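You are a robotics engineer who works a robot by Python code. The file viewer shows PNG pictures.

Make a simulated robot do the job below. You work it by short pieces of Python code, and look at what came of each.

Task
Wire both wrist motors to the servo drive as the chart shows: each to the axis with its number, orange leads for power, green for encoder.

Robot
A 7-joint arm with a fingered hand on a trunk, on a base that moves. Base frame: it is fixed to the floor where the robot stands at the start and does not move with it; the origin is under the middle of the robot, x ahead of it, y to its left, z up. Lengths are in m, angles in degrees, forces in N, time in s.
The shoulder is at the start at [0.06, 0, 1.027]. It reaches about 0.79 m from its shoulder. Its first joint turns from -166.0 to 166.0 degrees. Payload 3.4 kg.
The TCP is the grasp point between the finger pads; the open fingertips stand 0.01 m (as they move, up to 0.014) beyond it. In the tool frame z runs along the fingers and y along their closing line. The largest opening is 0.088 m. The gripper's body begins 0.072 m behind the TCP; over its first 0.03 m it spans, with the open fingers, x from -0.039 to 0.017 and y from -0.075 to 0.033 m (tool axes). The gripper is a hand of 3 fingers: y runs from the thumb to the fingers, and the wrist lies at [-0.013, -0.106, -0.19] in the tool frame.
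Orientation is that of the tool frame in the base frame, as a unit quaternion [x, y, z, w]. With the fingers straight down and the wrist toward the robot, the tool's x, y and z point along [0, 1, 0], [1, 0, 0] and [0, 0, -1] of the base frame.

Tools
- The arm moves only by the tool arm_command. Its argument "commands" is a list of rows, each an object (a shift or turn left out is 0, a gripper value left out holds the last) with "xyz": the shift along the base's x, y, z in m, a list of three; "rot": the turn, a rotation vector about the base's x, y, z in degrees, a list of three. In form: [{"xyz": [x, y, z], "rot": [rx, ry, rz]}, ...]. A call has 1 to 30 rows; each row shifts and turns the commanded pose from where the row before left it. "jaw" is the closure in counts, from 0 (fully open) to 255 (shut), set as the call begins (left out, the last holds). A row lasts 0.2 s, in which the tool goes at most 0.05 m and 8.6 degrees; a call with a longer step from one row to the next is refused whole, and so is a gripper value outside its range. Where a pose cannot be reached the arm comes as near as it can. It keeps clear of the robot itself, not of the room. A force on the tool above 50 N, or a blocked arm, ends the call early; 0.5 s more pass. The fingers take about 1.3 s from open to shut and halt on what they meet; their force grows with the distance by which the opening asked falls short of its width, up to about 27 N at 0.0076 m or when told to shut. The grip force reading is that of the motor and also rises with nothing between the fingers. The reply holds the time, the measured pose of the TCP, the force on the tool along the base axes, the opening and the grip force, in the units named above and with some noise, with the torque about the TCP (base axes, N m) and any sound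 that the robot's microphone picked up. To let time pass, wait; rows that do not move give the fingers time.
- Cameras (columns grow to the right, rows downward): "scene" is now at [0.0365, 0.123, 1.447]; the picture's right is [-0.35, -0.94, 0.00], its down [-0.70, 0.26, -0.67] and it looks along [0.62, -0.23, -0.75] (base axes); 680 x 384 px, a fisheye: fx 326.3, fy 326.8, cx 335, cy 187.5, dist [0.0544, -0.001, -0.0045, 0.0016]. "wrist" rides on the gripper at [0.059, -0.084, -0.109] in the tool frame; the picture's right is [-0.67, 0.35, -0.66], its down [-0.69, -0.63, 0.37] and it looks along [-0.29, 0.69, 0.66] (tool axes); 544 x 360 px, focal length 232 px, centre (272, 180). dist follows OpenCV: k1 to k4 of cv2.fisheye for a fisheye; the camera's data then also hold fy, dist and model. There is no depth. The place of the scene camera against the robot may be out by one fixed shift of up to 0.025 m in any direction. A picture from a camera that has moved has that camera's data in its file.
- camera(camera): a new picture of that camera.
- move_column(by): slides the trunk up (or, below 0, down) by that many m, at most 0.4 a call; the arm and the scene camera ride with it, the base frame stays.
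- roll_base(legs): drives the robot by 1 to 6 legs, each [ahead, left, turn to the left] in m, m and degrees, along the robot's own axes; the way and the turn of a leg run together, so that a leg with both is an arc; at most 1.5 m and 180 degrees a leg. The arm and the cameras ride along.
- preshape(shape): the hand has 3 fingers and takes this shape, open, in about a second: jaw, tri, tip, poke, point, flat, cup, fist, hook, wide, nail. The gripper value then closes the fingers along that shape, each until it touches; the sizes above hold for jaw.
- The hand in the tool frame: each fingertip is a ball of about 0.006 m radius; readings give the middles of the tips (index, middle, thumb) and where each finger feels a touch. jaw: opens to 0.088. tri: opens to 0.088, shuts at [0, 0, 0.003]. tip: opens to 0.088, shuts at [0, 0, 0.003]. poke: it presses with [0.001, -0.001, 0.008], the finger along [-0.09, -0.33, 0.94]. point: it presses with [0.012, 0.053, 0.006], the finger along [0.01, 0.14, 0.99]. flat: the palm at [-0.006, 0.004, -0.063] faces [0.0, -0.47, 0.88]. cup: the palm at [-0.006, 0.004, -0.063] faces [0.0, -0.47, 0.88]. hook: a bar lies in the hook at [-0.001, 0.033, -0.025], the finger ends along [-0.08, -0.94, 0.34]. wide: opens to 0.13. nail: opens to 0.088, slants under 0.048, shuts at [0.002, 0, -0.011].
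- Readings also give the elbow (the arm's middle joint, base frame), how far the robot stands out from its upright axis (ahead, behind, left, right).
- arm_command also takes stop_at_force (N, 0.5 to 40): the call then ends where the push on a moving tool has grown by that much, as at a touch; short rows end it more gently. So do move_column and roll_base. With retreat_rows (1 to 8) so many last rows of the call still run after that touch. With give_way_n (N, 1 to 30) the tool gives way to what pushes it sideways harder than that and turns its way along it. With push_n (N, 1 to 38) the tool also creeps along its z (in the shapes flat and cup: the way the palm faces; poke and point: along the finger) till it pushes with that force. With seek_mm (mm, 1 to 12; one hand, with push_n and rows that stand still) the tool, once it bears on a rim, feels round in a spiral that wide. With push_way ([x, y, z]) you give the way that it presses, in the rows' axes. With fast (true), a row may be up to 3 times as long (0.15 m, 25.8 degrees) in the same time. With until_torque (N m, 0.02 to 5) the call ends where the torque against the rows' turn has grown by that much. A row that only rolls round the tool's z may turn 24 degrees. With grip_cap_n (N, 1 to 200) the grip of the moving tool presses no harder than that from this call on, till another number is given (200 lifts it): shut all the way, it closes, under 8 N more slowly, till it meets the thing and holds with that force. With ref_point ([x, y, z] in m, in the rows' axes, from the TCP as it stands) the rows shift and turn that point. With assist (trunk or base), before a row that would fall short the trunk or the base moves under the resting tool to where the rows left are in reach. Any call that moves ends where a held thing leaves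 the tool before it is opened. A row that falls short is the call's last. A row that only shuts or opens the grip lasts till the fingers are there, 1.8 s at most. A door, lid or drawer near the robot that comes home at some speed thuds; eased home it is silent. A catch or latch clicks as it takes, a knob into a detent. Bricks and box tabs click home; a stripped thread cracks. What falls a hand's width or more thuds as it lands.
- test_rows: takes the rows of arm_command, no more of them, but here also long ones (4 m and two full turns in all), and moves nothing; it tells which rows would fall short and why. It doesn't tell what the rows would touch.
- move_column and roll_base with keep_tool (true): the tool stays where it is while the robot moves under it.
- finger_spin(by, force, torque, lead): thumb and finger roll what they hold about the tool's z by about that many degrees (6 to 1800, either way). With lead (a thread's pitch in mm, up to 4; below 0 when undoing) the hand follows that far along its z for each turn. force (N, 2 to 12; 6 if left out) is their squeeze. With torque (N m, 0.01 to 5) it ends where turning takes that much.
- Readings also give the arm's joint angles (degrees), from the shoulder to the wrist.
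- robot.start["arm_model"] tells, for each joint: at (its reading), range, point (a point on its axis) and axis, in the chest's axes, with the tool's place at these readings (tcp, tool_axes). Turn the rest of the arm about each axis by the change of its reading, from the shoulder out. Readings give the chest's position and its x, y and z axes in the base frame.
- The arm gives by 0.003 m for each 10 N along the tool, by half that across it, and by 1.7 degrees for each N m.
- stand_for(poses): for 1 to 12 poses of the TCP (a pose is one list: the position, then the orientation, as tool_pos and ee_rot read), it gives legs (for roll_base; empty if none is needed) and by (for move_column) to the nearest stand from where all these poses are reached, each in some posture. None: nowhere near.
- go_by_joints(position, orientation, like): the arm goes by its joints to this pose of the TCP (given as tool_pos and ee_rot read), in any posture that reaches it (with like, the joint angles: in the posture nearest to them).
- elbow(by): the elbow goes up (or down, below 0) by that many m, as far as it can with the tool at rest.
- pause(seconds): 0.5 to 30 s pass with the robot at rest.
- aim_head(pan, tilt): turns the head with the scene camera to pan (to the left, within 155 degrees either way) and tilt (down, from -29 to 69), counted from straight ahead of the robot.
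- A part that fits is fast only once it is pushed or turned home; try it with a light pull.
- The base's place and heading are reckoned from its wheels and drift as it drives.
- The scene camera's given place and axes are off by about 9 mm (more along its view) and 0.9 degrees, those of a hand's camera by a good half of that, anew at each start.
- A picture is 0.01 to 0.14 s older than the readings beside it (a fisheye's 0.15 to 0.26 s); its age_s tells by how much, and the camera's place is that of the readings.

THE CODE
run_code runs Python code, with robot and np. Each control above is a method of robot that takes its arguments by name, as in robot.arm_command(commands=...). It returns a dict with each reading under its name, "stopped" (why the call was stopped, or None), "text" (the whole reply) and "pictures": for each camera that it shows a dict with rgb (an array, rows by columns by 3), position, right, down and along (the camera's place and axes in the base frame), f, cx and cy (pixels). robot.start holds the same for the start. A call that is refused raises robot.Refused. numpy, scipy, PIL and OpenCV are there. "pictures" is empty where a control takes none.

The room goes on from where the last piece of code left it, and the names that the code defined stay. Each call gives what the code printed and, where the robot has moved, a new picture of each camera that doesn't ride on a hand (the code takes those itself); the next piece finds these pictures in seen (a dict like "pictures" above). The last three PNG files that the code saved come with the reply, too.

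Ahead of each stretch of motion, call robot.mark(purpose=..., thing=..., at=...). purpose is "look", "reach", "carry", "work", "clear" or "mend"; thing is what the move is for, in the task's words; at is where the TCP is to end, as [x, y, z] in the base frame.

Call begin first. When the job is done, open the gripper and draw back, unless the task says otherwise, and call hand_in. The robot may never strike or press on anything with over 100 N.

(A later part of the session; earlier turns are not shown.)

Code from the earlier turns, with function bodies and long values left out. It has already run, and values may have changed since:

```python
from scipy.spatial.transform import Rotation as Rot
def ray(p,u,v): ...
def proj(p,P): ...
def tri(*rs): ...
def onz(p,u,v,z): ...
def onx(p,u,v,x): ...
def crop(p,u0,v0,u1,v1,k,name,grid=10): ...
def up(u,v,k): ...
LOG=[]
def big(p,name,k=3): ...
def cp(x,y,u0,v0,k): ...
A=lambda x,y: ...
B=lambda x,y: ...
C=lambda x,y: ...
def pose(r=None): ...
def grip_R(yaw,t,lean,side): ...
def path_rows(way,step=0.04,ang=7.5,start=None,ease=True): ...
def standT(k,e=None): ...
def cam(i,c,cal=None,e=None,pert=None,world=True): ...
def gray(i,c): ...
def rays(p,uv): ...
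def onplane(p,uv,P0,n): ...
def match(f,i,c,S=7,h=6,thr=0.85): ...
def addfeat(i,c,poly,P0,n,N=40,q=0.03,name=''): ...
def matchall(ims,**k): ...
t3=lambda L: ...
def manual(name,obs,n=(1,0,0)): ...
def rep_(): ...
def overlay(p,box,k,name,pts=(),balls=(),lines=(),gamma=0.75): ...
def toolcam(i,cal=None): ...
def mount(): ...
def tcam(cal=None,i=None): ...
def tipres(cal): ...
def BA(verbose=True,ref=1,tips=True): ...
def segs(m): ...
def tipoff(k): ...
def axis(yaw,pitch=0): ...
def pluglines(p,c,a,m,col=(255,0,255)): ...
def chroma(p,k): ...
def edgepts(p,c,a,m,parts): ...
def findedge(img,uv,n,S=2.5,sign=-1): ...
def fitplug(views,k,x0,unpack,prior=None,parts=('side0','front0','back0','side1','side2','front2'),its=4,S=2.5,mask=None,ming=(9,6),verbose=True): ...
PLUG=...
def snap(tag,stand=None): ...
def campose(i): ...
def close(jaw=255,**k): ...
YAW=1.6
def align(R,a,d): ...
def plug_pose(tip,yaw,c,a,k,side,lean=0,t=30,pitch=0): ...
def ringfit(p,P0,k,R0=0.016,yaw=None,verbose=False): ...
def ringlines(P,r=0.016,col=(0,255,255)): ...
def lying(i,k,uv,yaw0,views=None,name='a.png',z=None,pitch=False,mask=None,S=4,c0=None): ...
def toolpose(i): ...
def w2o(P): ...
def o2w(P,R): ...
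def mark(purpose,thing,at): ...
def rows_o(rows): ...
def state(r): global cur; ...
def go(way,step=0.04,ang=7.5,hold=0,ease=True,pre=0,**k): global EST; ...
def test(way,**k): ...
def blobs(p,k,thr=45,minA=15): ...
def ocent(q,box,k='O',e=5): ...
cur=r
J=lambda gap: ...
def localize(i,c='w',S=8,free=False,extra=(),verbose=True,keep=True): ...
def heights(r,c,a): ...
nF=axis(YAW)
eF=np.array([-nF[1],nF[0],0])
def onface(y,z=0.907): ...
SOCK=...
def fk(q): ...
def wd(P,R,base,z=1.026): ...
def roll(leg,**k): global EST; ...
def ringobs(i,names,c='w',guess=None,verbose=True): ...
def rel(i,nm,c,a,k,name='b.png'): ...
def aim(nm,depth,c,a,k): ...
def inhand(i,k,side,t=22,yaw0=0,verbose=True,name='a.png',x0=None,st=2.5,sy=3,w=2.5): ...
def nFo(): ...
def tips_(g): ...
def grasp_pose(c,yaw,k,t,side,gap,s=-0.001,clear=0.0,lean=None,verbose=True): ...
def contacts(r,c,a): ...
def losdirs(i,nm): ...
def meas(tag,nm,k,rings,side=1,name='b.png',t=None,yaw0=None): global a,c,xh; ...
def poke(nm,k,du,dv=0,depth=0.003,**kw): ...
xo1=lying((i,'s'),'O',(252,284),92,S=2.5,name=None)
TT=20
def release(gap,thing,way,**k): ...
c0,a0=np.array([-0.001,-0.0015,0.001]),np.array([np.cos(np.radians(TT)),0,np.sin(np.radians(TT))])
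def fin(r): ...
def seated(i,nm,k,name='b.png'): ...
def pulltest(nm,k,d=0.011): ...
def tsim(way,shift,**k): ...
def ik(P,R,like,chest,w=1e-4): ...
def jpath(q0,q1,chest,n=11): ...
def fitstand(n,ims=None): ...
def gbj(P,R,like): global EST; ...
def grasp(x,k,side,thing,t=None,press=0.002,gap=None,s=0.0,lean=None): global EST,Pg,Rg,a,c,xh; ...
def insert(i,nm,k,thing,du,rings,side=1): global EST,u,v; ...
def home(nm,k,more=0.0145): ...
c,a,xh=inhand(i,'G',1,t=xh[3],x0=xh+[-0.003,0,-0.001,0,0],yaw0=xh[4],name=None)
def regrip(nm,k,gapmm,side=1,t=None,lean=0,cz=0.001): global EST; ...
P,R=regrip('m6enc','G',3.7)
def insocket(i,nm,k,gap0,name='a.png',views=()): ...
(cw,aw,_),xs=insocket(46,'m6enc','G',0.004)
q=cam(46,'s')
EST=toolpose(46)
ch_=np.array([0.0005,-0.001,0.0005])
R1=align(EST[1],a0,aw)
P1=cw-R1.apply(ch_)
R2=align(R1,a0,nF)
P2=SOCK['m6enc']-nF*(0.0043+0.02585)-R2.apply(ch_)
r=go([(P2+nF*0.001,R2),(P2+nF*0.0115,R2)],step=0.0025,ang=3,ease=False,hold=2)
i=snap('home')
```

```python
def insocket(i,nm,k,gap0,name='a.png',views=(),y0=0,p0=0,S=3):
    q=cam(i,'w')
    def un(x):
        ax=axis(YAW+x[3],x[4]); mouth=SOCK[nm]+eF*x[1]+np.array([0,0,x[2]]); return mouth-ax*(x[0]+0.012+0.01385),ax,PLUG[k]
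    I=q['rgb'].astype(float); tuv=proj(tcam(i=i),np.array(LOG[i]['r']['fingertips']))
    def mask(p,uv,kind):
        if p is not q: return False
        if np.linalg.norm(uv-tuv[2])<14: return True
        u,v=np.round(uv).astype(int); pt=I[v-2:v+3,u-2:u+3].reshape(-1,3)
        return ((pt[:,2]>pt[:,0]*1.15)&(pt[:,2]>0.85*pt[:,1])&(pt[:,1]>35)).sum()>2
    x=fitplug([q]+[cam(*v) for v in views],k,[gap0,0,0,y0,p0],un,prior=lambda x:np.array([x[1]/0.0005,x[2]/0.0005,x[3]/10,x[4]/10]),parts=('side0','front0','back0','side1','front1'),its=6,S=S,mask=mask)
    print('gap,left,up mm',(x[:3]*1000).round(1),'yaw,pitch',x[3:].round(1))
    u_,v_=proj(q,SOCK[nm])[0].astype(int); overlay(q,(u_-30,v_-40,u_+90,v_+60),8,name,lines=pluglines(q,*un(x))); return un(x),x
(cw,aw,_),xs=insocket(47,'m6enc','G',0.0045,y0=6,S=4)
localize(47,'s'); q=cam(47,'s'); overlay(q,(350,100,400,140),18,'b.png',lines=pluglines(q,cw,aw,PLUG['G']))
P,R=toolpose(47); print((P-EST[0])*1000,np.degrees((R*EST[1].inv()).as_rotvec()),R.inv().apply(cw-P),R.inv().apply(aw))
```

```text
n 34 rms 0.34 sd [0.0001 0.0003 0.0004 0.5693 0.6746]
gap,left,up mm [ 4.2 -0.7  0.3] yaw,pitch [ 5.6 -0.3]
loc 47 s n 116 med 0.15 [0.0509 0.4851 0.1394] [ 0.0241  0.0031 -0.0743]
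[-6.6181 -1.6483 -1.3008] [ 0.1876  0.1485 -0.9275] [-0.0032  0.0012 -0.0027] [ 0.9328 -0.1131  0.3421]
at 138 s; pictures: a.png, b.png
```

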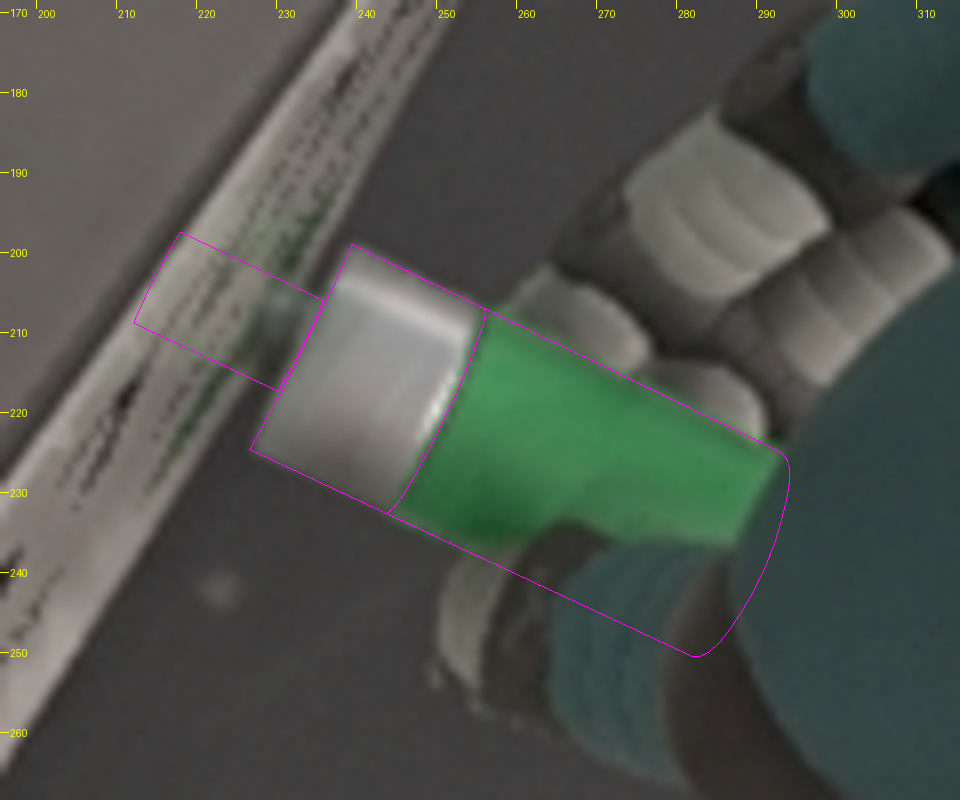

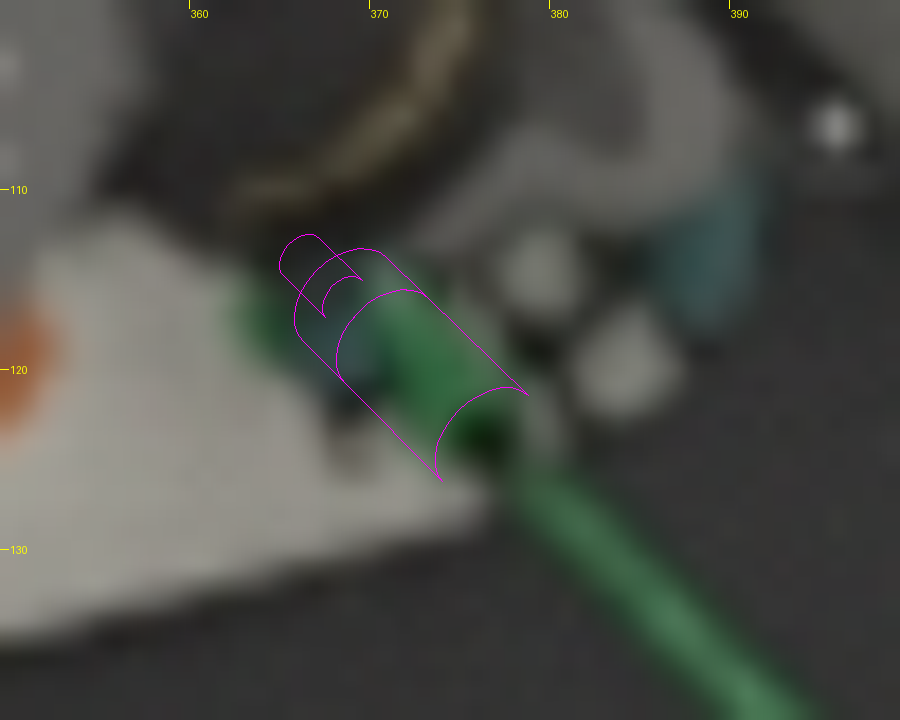

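```python
R3=Rot.from_rotvec([0,0,-3],degrees=True)*EST[1]
r=go([(EST[0]+eF*0.0045+[0,0,-0.0008],R3)],step=0.0015,ang=1.5,ease=False,hold=2); print(np.round(fin(r),1))
i=snap('home'); localize(i); seated(i,'m6enc','G')
```

```text
{'stopped': None, 'clock': 140.0, 'tool_pos': [0.8814, -0.0549, 0.9018], 'ft_force': [-14.9, -3.6, -6.8], 'wrist_torque': [0.08, 0.0, -0.2], 'finger_gap': 0.0052, 'grasp_force': 23.6, 'joint angles': [-17.0, 76.1, -75.5, 54.5, 43.6, 53.2, 73.4]}
   ['mean force: [-14.64, -3.08, -5.67]', 'fingertips: [[0.0059, 0.0109, 0.0031], [-0.0098, 0.0088, 0.0029], [-0.0066, -0.0075, 0.0005]]', 'touch: [[0.0057, 0.0109, 0.002], [-0.0092, 0.008, -0.0001], [-0.0049, -0.0045, -0.0018]]']
[14.7 -2.6 -5.7]
snap 48 home
loc 48 w n 3 med 0.32 [ 0.3941 -0.3805  0.3014] [ 0.031   0.0056 -0.023 ]
at 140 s; pictures: scene, b.png
```

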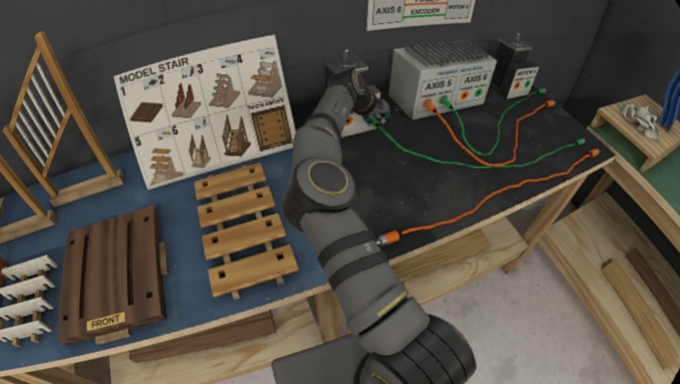

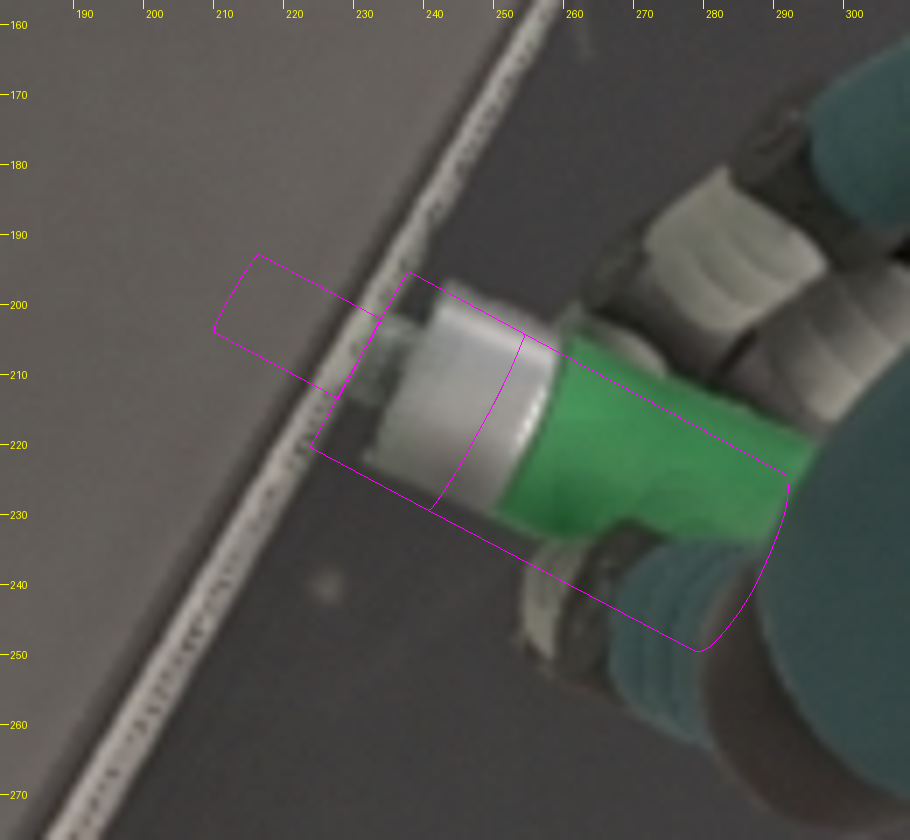

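```python
mark('mend','front green lead, plug at MOTOR 6 encoder',EST[0]-nF*0.01)
R=grip_R(YAW,TT,0,1); cen=SOCK['m6enc']-nF*(0.0043+0.02585); P=cen-R.apply([0.0015,-0.001,0.003])
r=go([(EST[0]-nF*0.005-eF*0.002,EST[1]),(P,R)],step=0.004,ang=2,ease=False,hold=1,jaw=J(0.026),grip_cap_n=200)
i=snap('regrip2'); localize(i); print(toolpose(i)[0],P)
(cw,aw,_),xs=insocket(i,'m6enc','G',0.0045,y0=3,S=4)
localize(i,'s'); q=cam(i,'s'); overlay(q,(350,100,400,140),18,'b.png',lines=pluglines(q,cw,aw,PLUG['G']))
```

```text
{'stopped': None, 'clock': 141.4, 'tool_pos': [0.8738, -0.0572, 0.9074], 'ft_force': [-0.2, -0.3, 0.0], 'wrist_torque': [-0.04, 0.0, 0.01], 'finger_gap': 0.0255, 'grasp_force': 0.0, 'joint angles': [-19.5, 72.6, -73.8, 61.7, 44.5, 48.1, 66.2]}
   ['fingertips: [[0.0055, 0.0186, 0.0042], [-0.0084, 0.0185, 0.0024], [0.0008, -0.0203, 0.0031]]']
snap 49 regrip2
loc 49 w n 6 med 0.75 [0.4174 0.513  0.1342] [ 0.0137  0.0173 -0.0265]
[ 0.8735 -0.0593  0.9077] [ 0.873  -0.0587  0.9084]
n 48 rms 0.52 sd [0.0001 0.0003 0.0004 0.5932 0.8806]
gap,left,up mm [ 4.9 -0.1  0.2] yaw,pitch [2.4 0.6]
loc 49 s n 113 med 0.16 [-0.1799  0.0603  0.177 ] [-0.0073  0.0127 -0.087 ]
at 141 s; pictures: scene, a.png, b.png
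```

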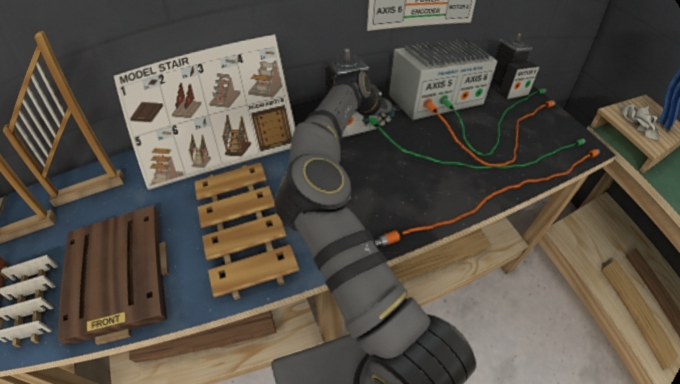

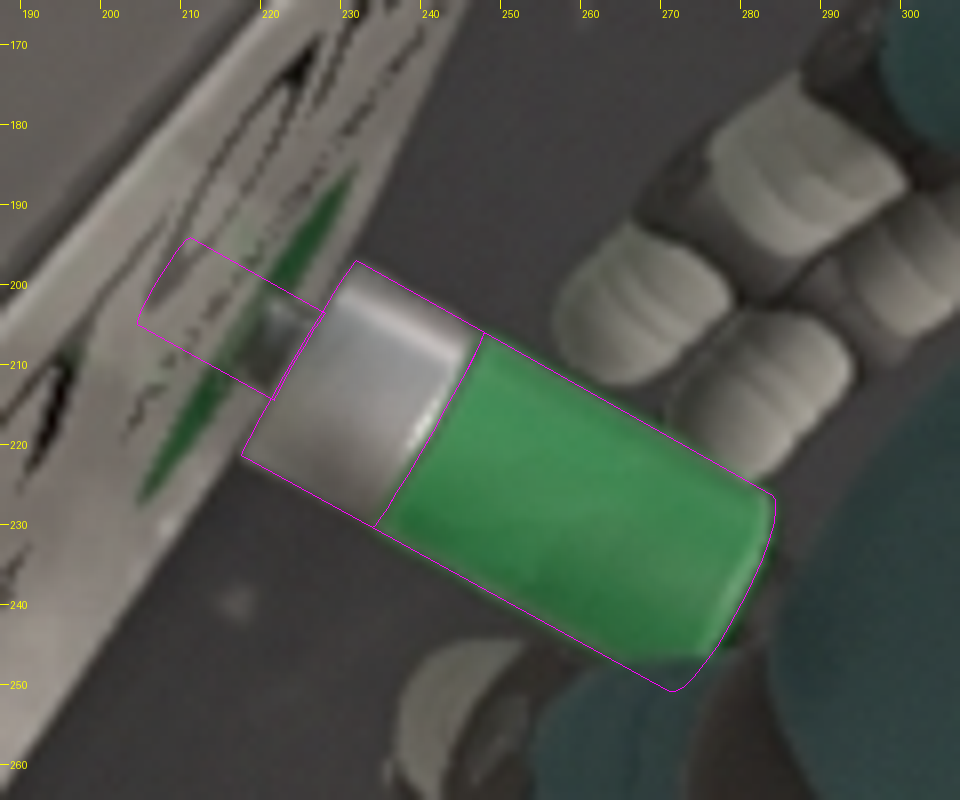

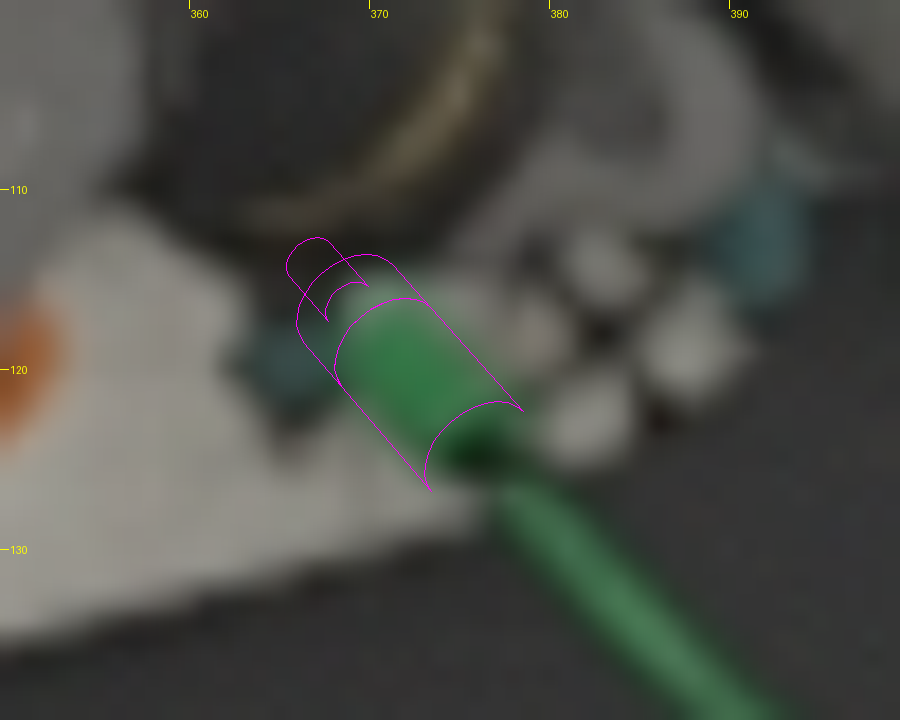

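```python
r=robot.arm_command(commands=[dict(xyz=[0,0,0])]*2,jaw=255,grip_cap_n=22); state(r); print(np.round(fin(r),1))
mark('work','front green lead, plug into MOTOR 6 encoder',EST[0]+nF*0.005)
P=EST[0]
r=go([(P+eF*0.0016+nF*0.001,R),(P+eF*0.003+nF*0.0125,R)],step=0.003,ease=False,hold=2); print(np.round(fin(r),1))
i=snap('home'); localize(i); seated(i,'m6enc','G')
```

```text
{'stopped': None, 'clock': 142.9, 'tool_pos': [0.8742, -0.0587, 0.9077], 'ft_force': [-1.6, -3.3, 0.6], 'wrist_torque': [0.01, -0.03, -0.2], 'finger_gap': 0.0116, 'grasp_force': 22.2, 'joint angles': [-19.4, 72.6, -73.9, 61.8, 44.5, 48.2, 66.5]}
   ['mean force: [-0.38, -0.74, 0.24]', 'fingertips: [[0.0134, 0.0095, 0.0028], [-0.0088, 0.011, 0.0031], [0.0003, -0.013, 0.0028]]', 'touch: [[0.012, 0.0066, 0.003], [-0.0088, 0.0076, 0.0021], [0.0008, -0.0102, 0.0025]]']
[ 0.4 -0.7  0.2]
{'stopped': None, 'clock': 144.7, 'tool_pos': [0.8821, -0.0552, 0.909], 'ft_force': [-13.1, -2.1, 1.4], 'wrist_torque': [-0.04, -0.05, -0.04], 'finger_gap': 0.0116, 'grasp_force': 21.9, 'joint angles': [-17.3, 74.0, -74.0, 56.7, 43.8, 50.6, 68.8]}
   ['mean force: [-12.69, -3.15, 1.74]', 'fingertips: [[0.0066, 0.0112, 0.0025], [-0.0088, 0.011, 0.0031], [-0.0025, -0.0128, 0.0019]]', 'touch: [[0.0062, 0.008, 0.0037], [-0.0091, 0.0089, 0.0019], [-0.0024, -0.0092, 0.0021]]', 'heard: snap']
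[12.8 -2.7  1.7]
snap 50 home
loc 50 w n 4 med 0.23 [0.0778 0.2936 0.026 ] [-0.0167 -0.0117 -0.0062]
at 145 s; pictures: scene, b.png
```

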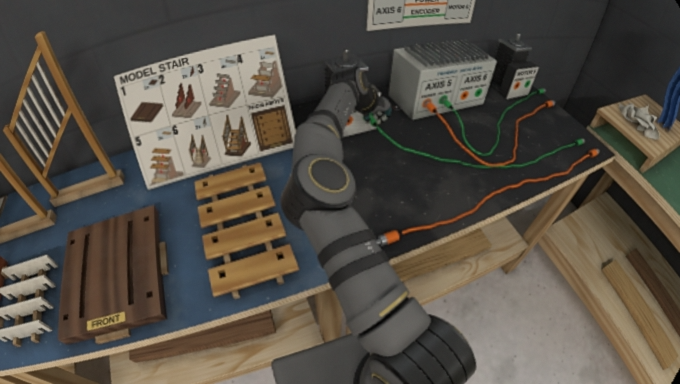

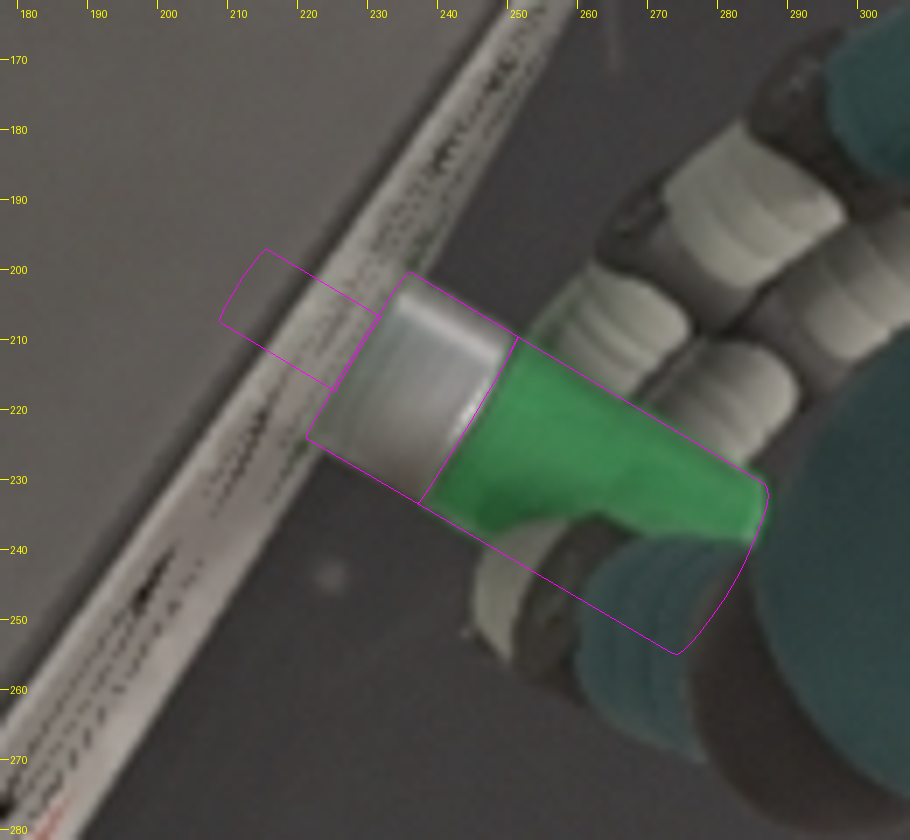

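```python
EST=(EST[0]-eF*0.001,EST[1])
r=robot.arm_command(commands=rows_o([dict(xyz=(-nF*0.0028-eF*0.00025).tolist(),rot=[0,0,0])]*4)+[dict(xyz=[0,0,0])]*2,jaw=255,grip_cap_n=18) if mark('work','light pull at MOTOR 6 encoder',EST[0]-nF*0.011) is None else None
state(r); EST=(EST[0]-nF*0.0112,EST[1]); print(np.round(fin(r),1))
i=snap('pull'); localize(i,verbose=False); seated(i,'m6enc','G'); localize(i,'s')
xo1=lying((40,'s'),'O',(0,0),xo1[3],c0=xo1[:3],S=3,name=None)
xo1=lying((i,'s'),'O',(0,0),xo1[3],c0=xo1[:3],S=3,name='a.png')
Pg,Rg,ln=grasp_pose(xo1[:3],xo1[3],'O',TT,1,0.032,s=0.0)
w1_=[(EST[0]+[-0.008,0,0.018],EST[1])]
w2_=[([0.80,-0.04,0.95],grip_R(14,TT,0,1)),([0.67,0.01,0.94],grip_R(55,TT,4,1)),(Pg+[0,0,0.03],Rg)]
Pp,Rp=plug_pose(SOCK['m6pow']-nF*0.007,YAW,c0,a0,'O',1,lean=0,t=TT)
wc=[(Pg+[0.003,-0.002,0.02],Rg),([0.68,0.03,0.925],grip_R(52,TT,3,1)),([0.80,0.008,0.916],grip_R(12,TT,0,1)),(Pp,Rp)]
test(w1_+w2_+[(Pg,Rg)]); test(w1_+w2_+[(Pg,Rg)]+wc+[(Pp+nF*0.028,Rp)],step=0.049,ang=8.4)
```

```text
{'stopped': None, 'clock': 146.1, 'tool_pos': [0.8751, -0.0551, 0.9068], 'ft_force': [2.7, -2.0, 0.6], 'wrist_torque': [-0.01, -0.04, -0.03], 'finger_gap': 0.0115, 'grasp_force': 17.9, 'joint angles': [-19.6, 72.5, -73.6, 61.5, 44.0, 48.2, 66.7]}
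   ['mean force: [1.59, -1.05, 0.35]', 'fingertips: [[0.0082, 0.0126, 0.0047], [-0.0089, 0.0106, 0.0032], [0.0031, -0.0124, 0.0017]]', 'touch: [[0.0081, 0.0094, 0.0041], [-0.0092, 0.0078, 0.0022], [0.0032, -0.0094, 0.0015]]']
[-1.6 -1.1  0.4]
snap 51 pull
loc 51 s n 113 med 0.16 [-0.2108  0.0227  0.289 ] [-0.0055  0.0159 -0.0863]
n 54 rms 0.57 sd [0.0003 0.0003 0.0005 0.8885 0.2971]
lying O [ 0.5545  0.0448  0.8622 90.0257  0.033 ]
n 55 rms 0.56 sd [0.0003 0.0003 0.0005 0.8262 0.2969]
lying O [ 0.555   0.0453  0.8621 90.8772 -0.0001]
lean 6.8 tip heights [13.5581  8.8199  7.4   ] P [0.5552 0.0451 0.8633]
15 every row is in reach
26 every row is in reach
at 146 s; pictures: scene, b.png, a.png
```

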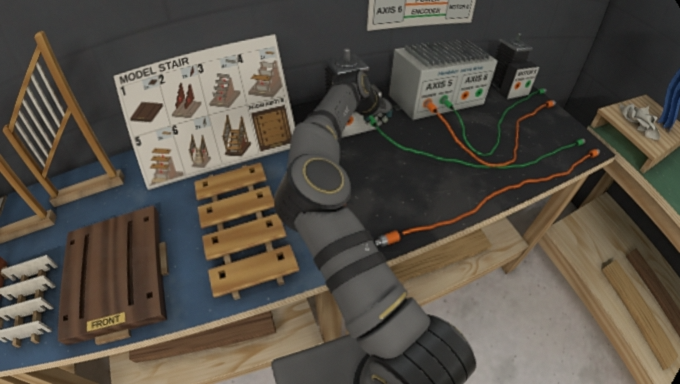

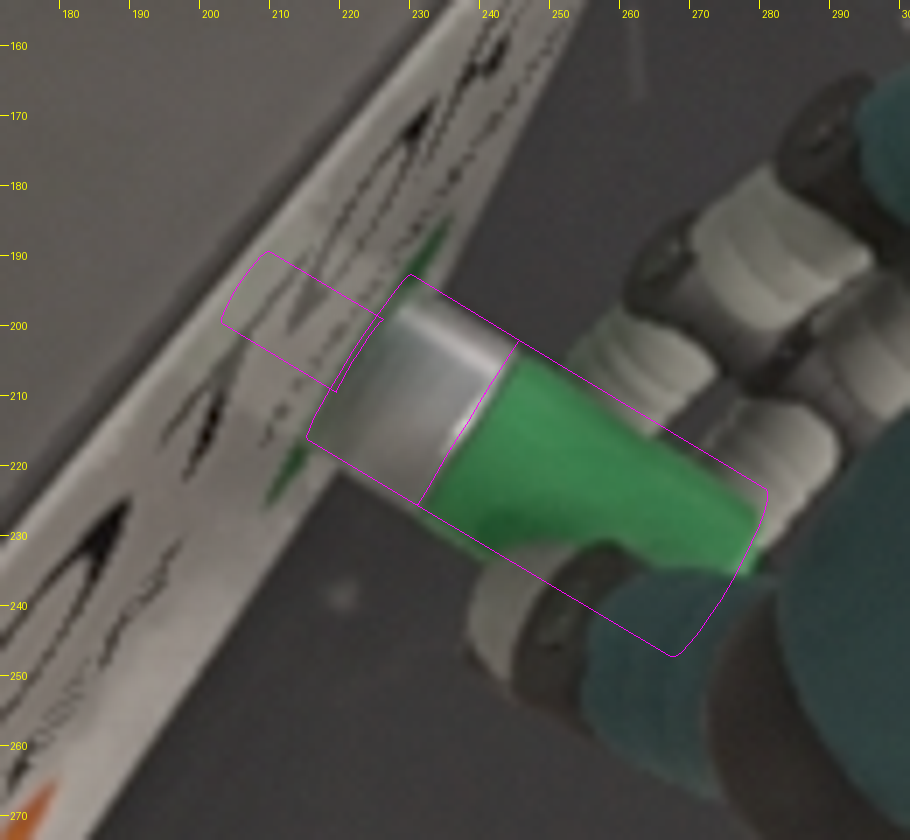

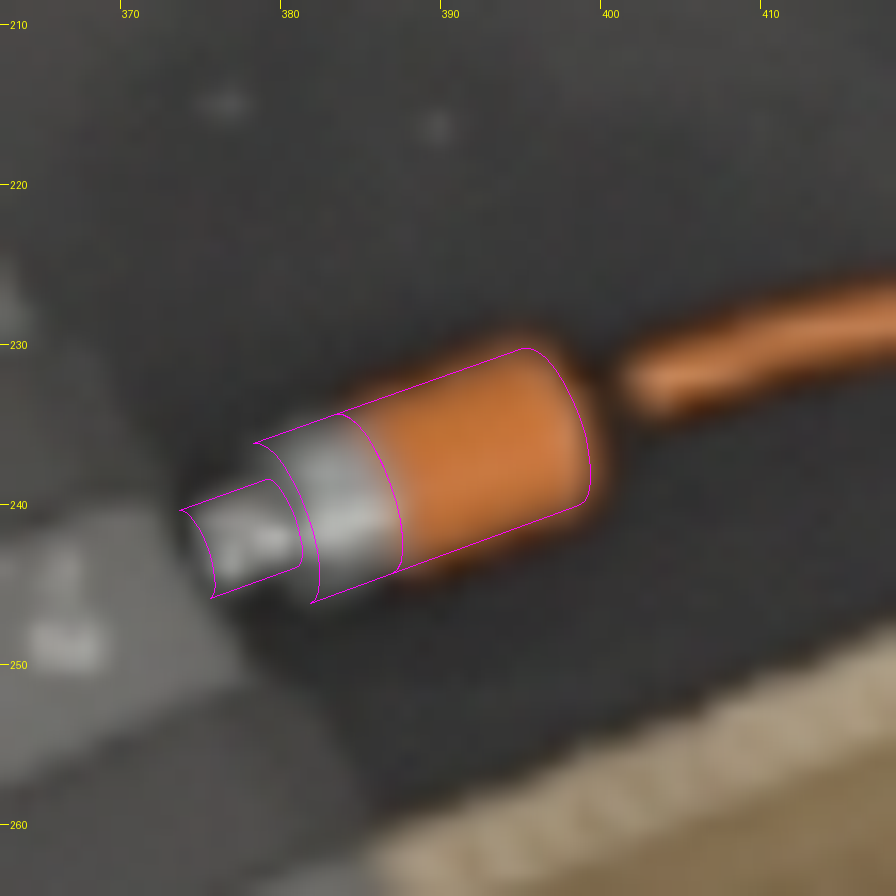

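```python
r=go([(EST[0]-nF*0.002,EST[1])],step=0.003,ease=False,hold=2); print(np.round(fin(r),1))
i=snap('pull2'); localize(i,verbose=False); seated(i,'m6enc','G')
if fin(r)[0]<-2.5:
    r=release(0.032,'front green lead at MOTOR 6 encoder',[(EST[0]+[-0.008,0,0.018],EST[1])],step=0.012)
    mark('reach','front orange lead, left plug',Pg)
    r=go(w2_)
    i=snap('preO1L'); localize(i); xo1=lying(i,'O',(0,0),xo1[3],c0=xo1[:3],S=6); big(LOG[i]['w'],'w.png',2)
```

```text
{'stopped': None, 'clock': 147.3, 'tool_pos': [0.8744, -0.0548, 0.9076], 'ft_force': [6.2, -1.2, 0.4], 'wrist_torque': [0.01, 0.0, -0.01], 'finger_gap': 0.0123, 'grasp_force': 17.9, 'joint angles': [-19.8, 72.4, -73.5, 61.9, 44.1, 48.0, 66.5]}
   ['mean force: [5.09, -1.33, 0.1]', 'fingertips: [[0.0065, 0.012, 0.0032], [-0.0078, 0.0106, 0.0021], [0.0031, -0.0124, 0.0017]]', 'touch: [[0.0061, 0.008, 0.0025], [-0.0069, 0.0072, 0.0004], [0.0028, -0.0098, 0.0014]]']
[-5.  -1.5  0.1]
snap 52 pull2
{'stopped': None, 'clock': 150.6, 'tool_pos': [0.865, -0.0546, 0.9272], 'ft_force': [-1.0, 0.1, 0.0], 'wrist_torque': [0.0, -0.01, 0.0], 'finger_gap': 0.0307, 'grasp_force': 0.0, 'joint angles': [-21.6, 69.4, -74.3, 65.2, 43.2, 48.3, 64.7]}
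   ['fingertips: [[0.0047, 0.0218, 0.0045], [-0.0089, 0.0219, 0.0025], [0.0002, -0.0231, 0.0031]]']
{'stopped': None, 'clock': 154.1, 'tool_pos': [0.5552, 0.0454, 0.8936], 'ft_force': [0.1, 0.0, 0.1], 'wrist_torque': [0.01, 0.0, 0.01], 'finger_gap': 0.0307, 'grasp_force': 0.1, 'joint angles': [4.9, 1.6, -48.4, 143.9, 72.5, 50.1, -105.4]}
   ['fingertips: [[0.0047, 0.0218, 0.0045], [-0.0089, 0.0219, 0.0025], [0.0002, -0.0231, 0.0031]]']
snap 53 preO1L
loc 53 w n 130 med 0.15 [1.4018 0.2928 1.3518] [ 0.1132 -0.0278 -0.1288]
n 56 rms 0.48 sd [0.0003 0.0001 0.0004 0.3574 0.2885]
lying O [ 0.5549  0.0439  0.8619 91.1226 -0.0175]
at 154 s; pictures: scene, b.png, a.png, w.png
```

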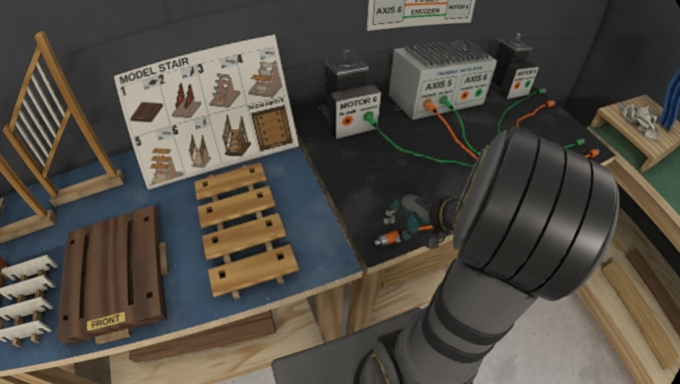

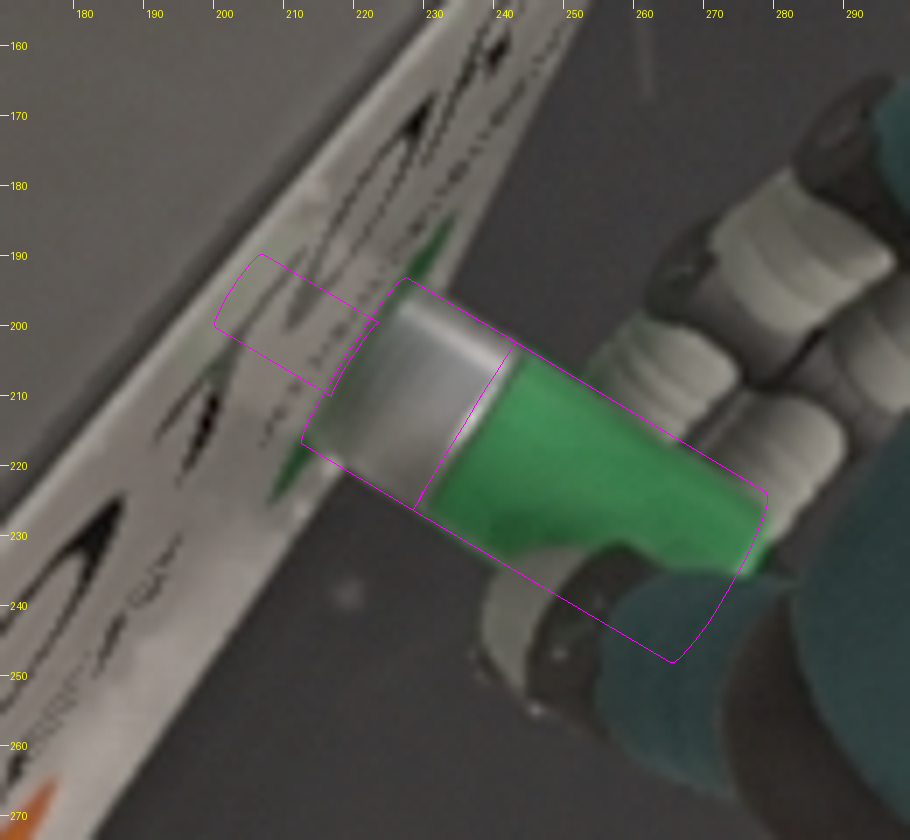

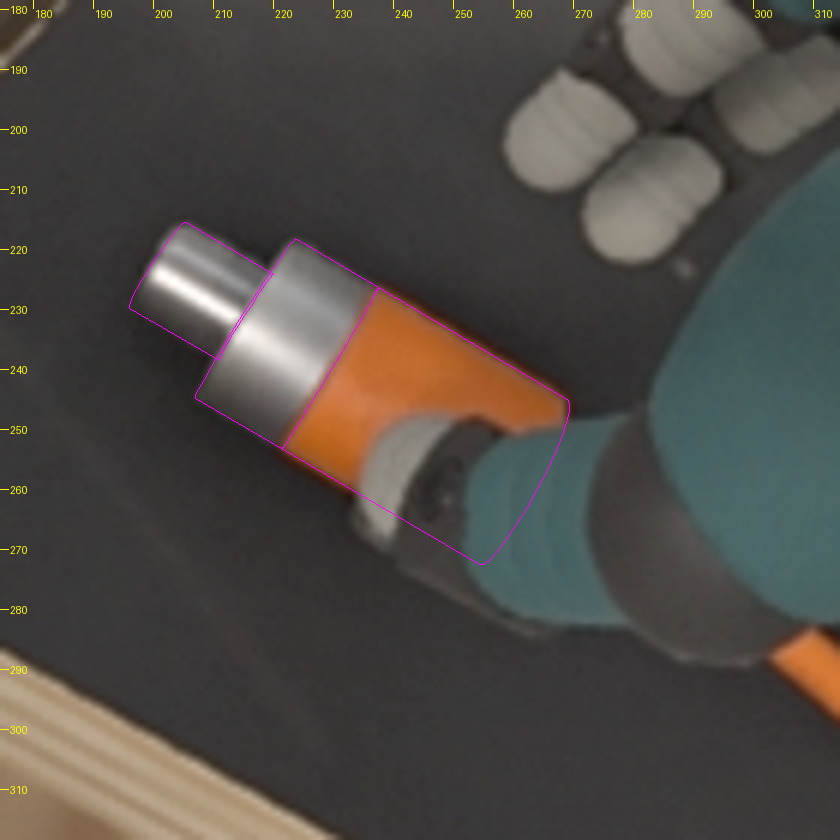

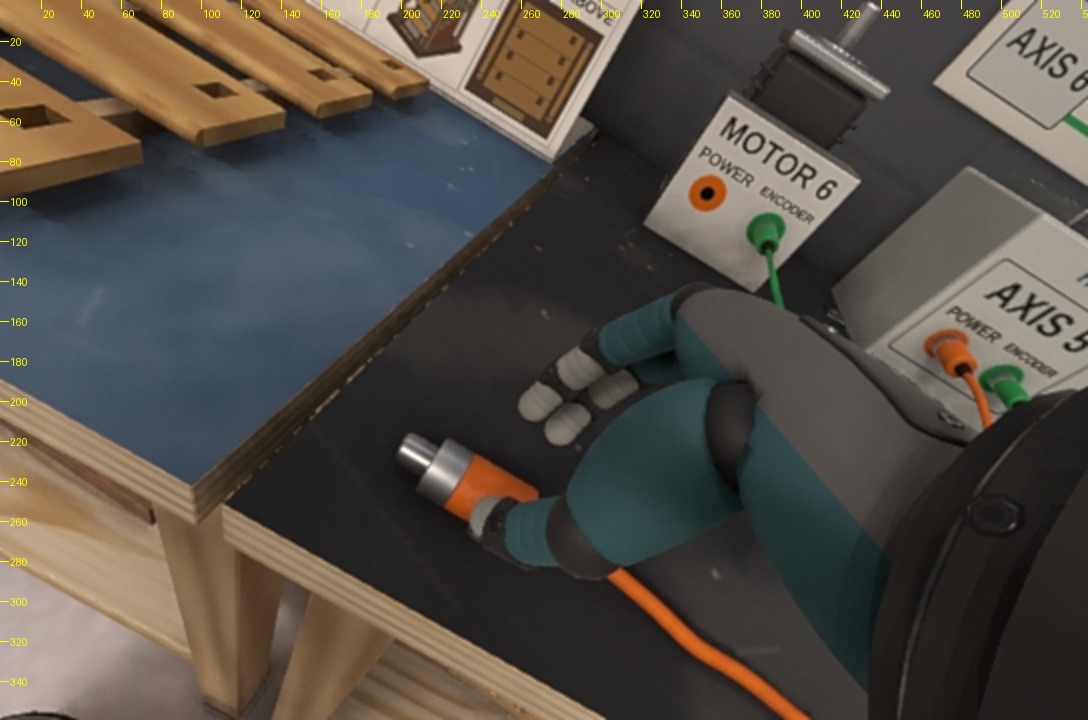

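```python
def grasp(x,k,side,thing,t=None,press=0.002,s=0.0,lean=None,ih=True):
    global EST,c,a,xh,Pg,Rg
    t=TT if t is None else t; gap=cur['finger_gap']
    Pg,Rg,ln=grasp_pose(x[:3],x[3],k,t,side,gap,s=s,lean=lean)
    mark('reach',thing,Pg)
    r=go([(Pg+[0,0,0.014],Rg),(Pg+[0,0,-press],Rg)],step=0.005,stop_at_force=7)
    r=robot.arm_command(commands=[dict(xyz=[0,0,-0.0003*(press>0.001)])]*2+[dict(xyz=[0,0,0])]*3,jaw=255,grip_cap_n=12); state(r)
    i=snap('grip'); localize(i,verbose=False); print('tool',toolpose(i)[0],'planned',Pg)
    if ih: c,a,xh=inhand(i,k,side,t=t,yaw0=0); heights(cur,c,a); contacts(cur,c,a)
    return i
EST=toolpose(53)
i=grasp(xo1,'O',1,'front orange lead, left plug',press=-0.001,s=-0.001)
```

```text
lean 6.8 tip heights [13.4043  8.6661  7.4   ] P [0.5551 0.0428 0.8632]
{'stopped': None, 'clock': 156.0, 'tool_pos': [0.5554, 0.0444, 0.8631], 'ft_force': [0.4, 0.5, -0.5], 'wrist_torque': [-0.03, 0.0, -0.03], 'finger_gap': 0.0307, 'grasp_force': 0.0, 'joint angles': [6.5, 10.8, -46.7, 144.1, 82.4, 53.5, -115.1]}
   ['fingertips: [[0.0047, 0.0218, 0.0045], [-0.0089, 0.0219, 0.0025], [0.0002, -0.0231, 0.0031]]']
{'stopped': None, 'clock': 157.5, 'tool_pos': [0.5553, 0.0444, 0.8632], 'ft_force': [0.2, -0.4, 0.4], 'wrist_torque': [0.04, 0.0, 0.0], 'finger_gap': 0.0139, 'grasp_force': 11.4, 'joint angles': [6.5, 10.8, -46.7, 144.1, 82.4, 53.6, -115.2]}
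   ['mean force: [0.05, -0.19, 0.26]', 'fingertips: [[0.0063, 0.0124, 0.0034], [-0.0097, 0.0136, 0.0032], [0.0, -0.0175, 0.0034]]', 'touch: [[0.0067, 0.0092, 0.0041], [-0.0082, 0.0092, 0.0026], [0.0003, -0.014, 0.0037]]']
snap 54 grip
tool [0.5559 0.0434 0.8641] planned [0.5551 0.0428 0.8632]
n 54 rms 0.53 sd [0.0001 0.0002 0.0003 0.6153 0.4278]
in hand [-0.0003 -0.0022  0.0027 20.4294 -2.0818] tip [ 0.0356 -0.0036  0.0161]
tips above axis (mm) [ 1.7 -3.7 -0.5] along [ 5.9 -9.2  1.1]
contacts above axis (mm) [ 1.1 -2.7 -0.7] along [ 6.6 -7.8  1.4] side [-11.7 -11.2  11.7]
at 158 s; pictures: scene, a.png
```

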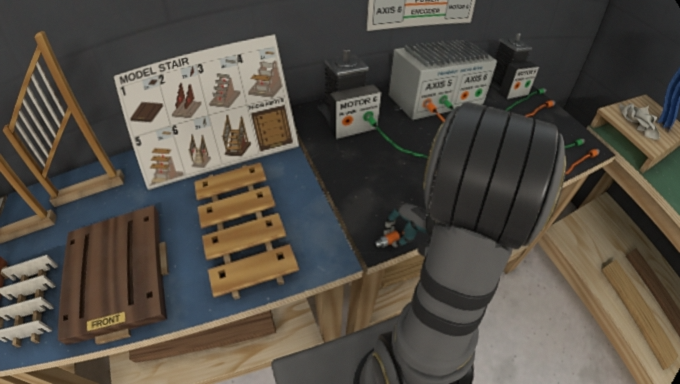

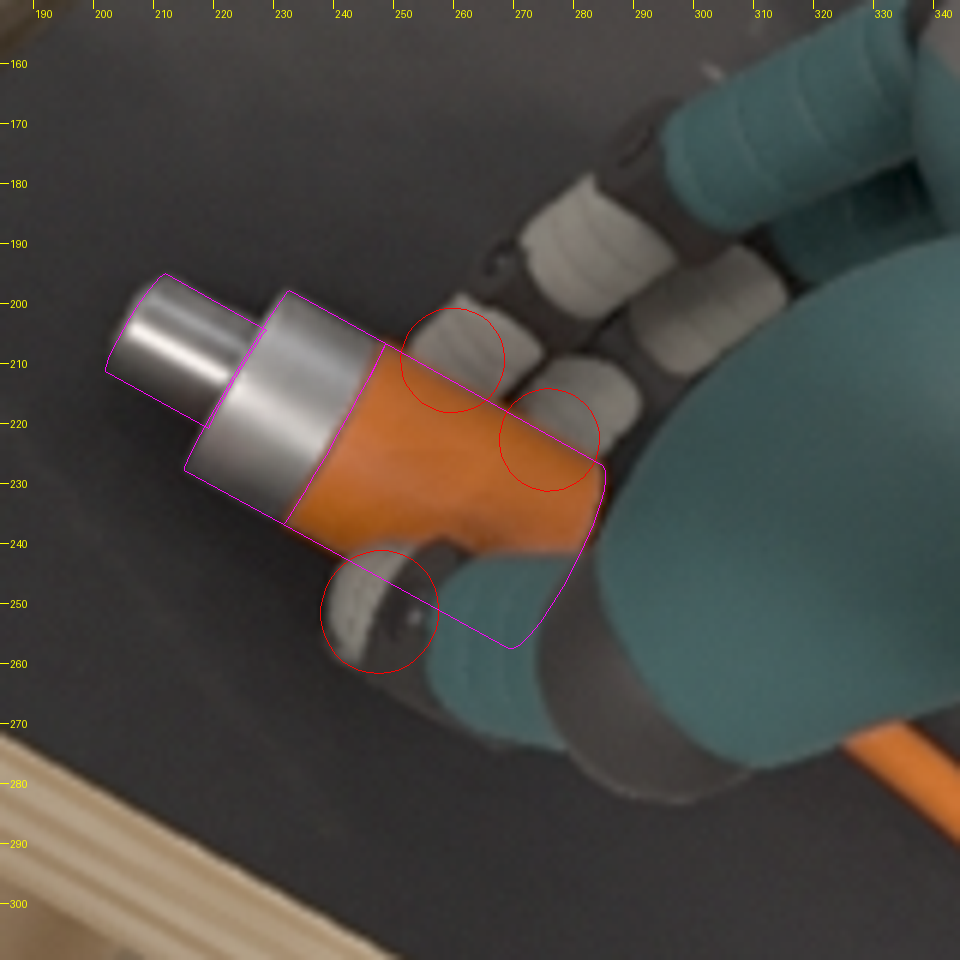

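```python
Pp,Rp=plug_pose(SOCK['m6pow']-nF*0.007+[0,-0.0008,0.001],YAW,c,a,'O',1,lean=0,t=TT)
wc=[(EST[0]+[0.003,-0.002,0.02],EST[1]),([0.67,0.03,0.92],grip_R(55,TT,4,1)),([0.795,0.008,0.916],grip_R(14,TT,1,1)),(Pp-nF*0.02+[0,0.001,0.001],Rp),(Pp,Rp)]
test(wc+[(Pp+nF*0.028,Rp)],step=0.03)
mark('carry','front orange lead, left plug to MOTOR 6 power',Pp)
r=go(wc,step=0.03,hold=1)
i=meas('nearM6P','m6pow','O',['m6pow']); contacts(cur,c,a); big(LOG[i]['w'],'w.png',2)
```

```text
16 every row is in reach
{'stopped': None, 'clock': 161.1, 'tool_pos': [0.8587, 0.0038, 0.9084], 'ft_force': [0.2, -1.0, 0.3], 'wrist_torque': [-0.02, 0.0, 0.04], 'finger_gap': 0.0149, 'grasp_force': 12.0, 'joint angles': [-32.9, 76.7, -83.4, 71.3, 51.9, 52.9, 68.2]}
   ['fingertips: [[0.0037, 0.0117, 0.0032], [-0.0097, 0.0136, 0.0032], [-0.0007, -0.0166, 0.0019]]', 'touch: [[0.0036, 0.0085, 0.0039], [-0.0091, 0.0096, 0.0017], [0.0004, -0.0127, 0.003]]']
snap 55 nearM6P
tips above axis (mm) [ 1.4 -3.2  1.1] along [ 4.5 -8.1  0.7]
tip - socket (in, left, up) mm [-8.   0.3  0.4] axis yaw,pitch [-0.4  0.1]
   u,v mm 0.5 -0.1 xh [-0.0014 -0.0021  0.0028 20.0531 -1.6808]
contacts above axis (mm) [ 0.7 -1.6  0.5] along [ 4.7 -8.   2. ] side [-10.7 -11.5  10.5]
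at 161 s; pictures: scene, b.png, w.png
```

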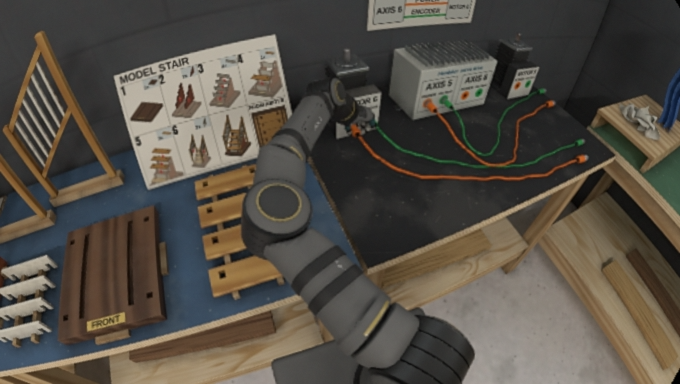

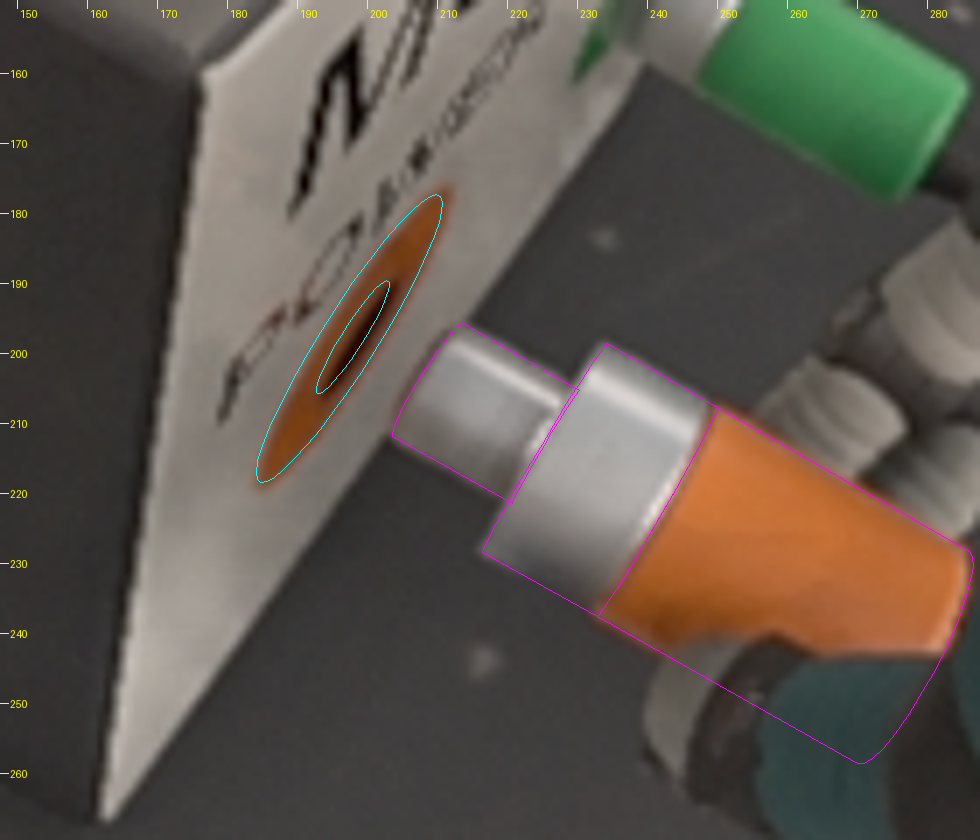

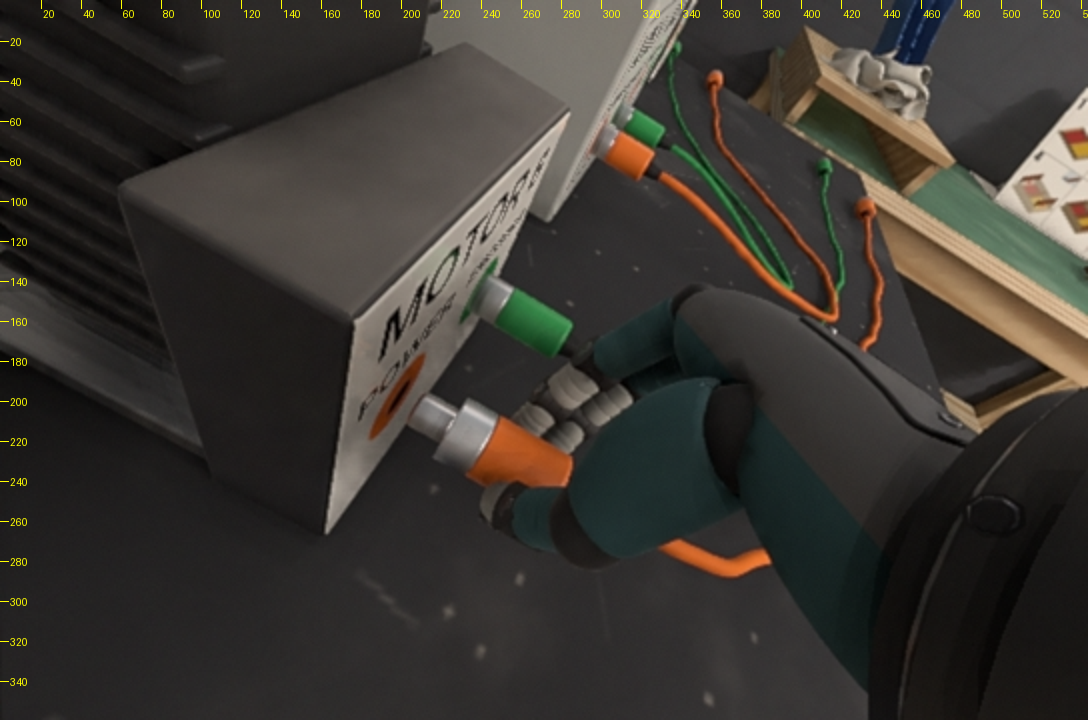

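```python
def home(nm,k,more=0.0165,ff=0.001):
    r=go([(EST[0]+nF*more+eF*ff,EST[1])],step=0.003,ease=False,hold=2,jaw=255,grip_cap_n=23); print('force',np.round(fin(r),1))
    return 'snap' in r['text']
def pulltest(nm,k,d=0.012,ff=0.001):
    mark('work','light pull at '+nm,EST[0]-nF*d)
    r=go([(EST[0]-nF*d-eF*ff,EST[1])],step=0.003,ease=False,hold=2,jaw=255,grip_cap_n=18); print('force in,left,up',np.round(fin(r),1))
    if fin(r)[0]>-2.8:
        r=go([(EST[0]-nF*0.002,EST[1])],step=0.003,ease=False,hold=2); print('force in,left,up',np.round(fin(r),1))
    i=snap('pull'); localize(i,verbose=False); seated(i,nm,k); return i
j,depth,f=insert(i,'m6pow','O','front orange lead, plug into MOTOR 6 power',0.0009,[])
if depth>0.0015 and f[0]<4:
    ok=home('m6pow','O'); print(ok)
    if ok: i=pulltest('m6pow','O',d=0.0135)
```

```text
{'stopped': None, 'clock': 162.7, 'tool_pos': [0.8677, 0.0043, 0.9091], 'ft_force': [-9.2, -1.1, -1.9], 'wrist_torque': [0.0, -0.01, -0.01], 'finger_gap': 0.0139, 'grasp_force': 12.1, 'joint angles': [-30.2, 77.5, -83.3, 66.5, 51.3, 54.6, 70.1]}
   ['mean force: [-8.56, -1.0, -1.71]', 'fingertips: [[0.0039, 0.0117, 0.0036], [-0.0097, 0.0136, 0.0032], [-0.0027, -0.0174, 0.0034]]', 'touch: [[0.0041, 0.0085, 0.0036], [-0.0096, 0.0086, 0.0028], [-0.0024, -0.0126, 0.0035]]']
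force [ 8.6 -0.7 -1.7]
snap 56 poke
tips above axis (mm) [ 1.4 -2.9 -0.7] along [ 7.3 -5.7  2.6]
tip - socket (in, left, up) mm [-1.3 -0.3  0.4] axis yaw,pitch [ 0.9 -0.2]
   u,v mm 0.1 0.5 xh [-0.0042 -0.0022  0.0021 20.1457 -3.1092]
at 163 s; pictures: scene, b.png
```

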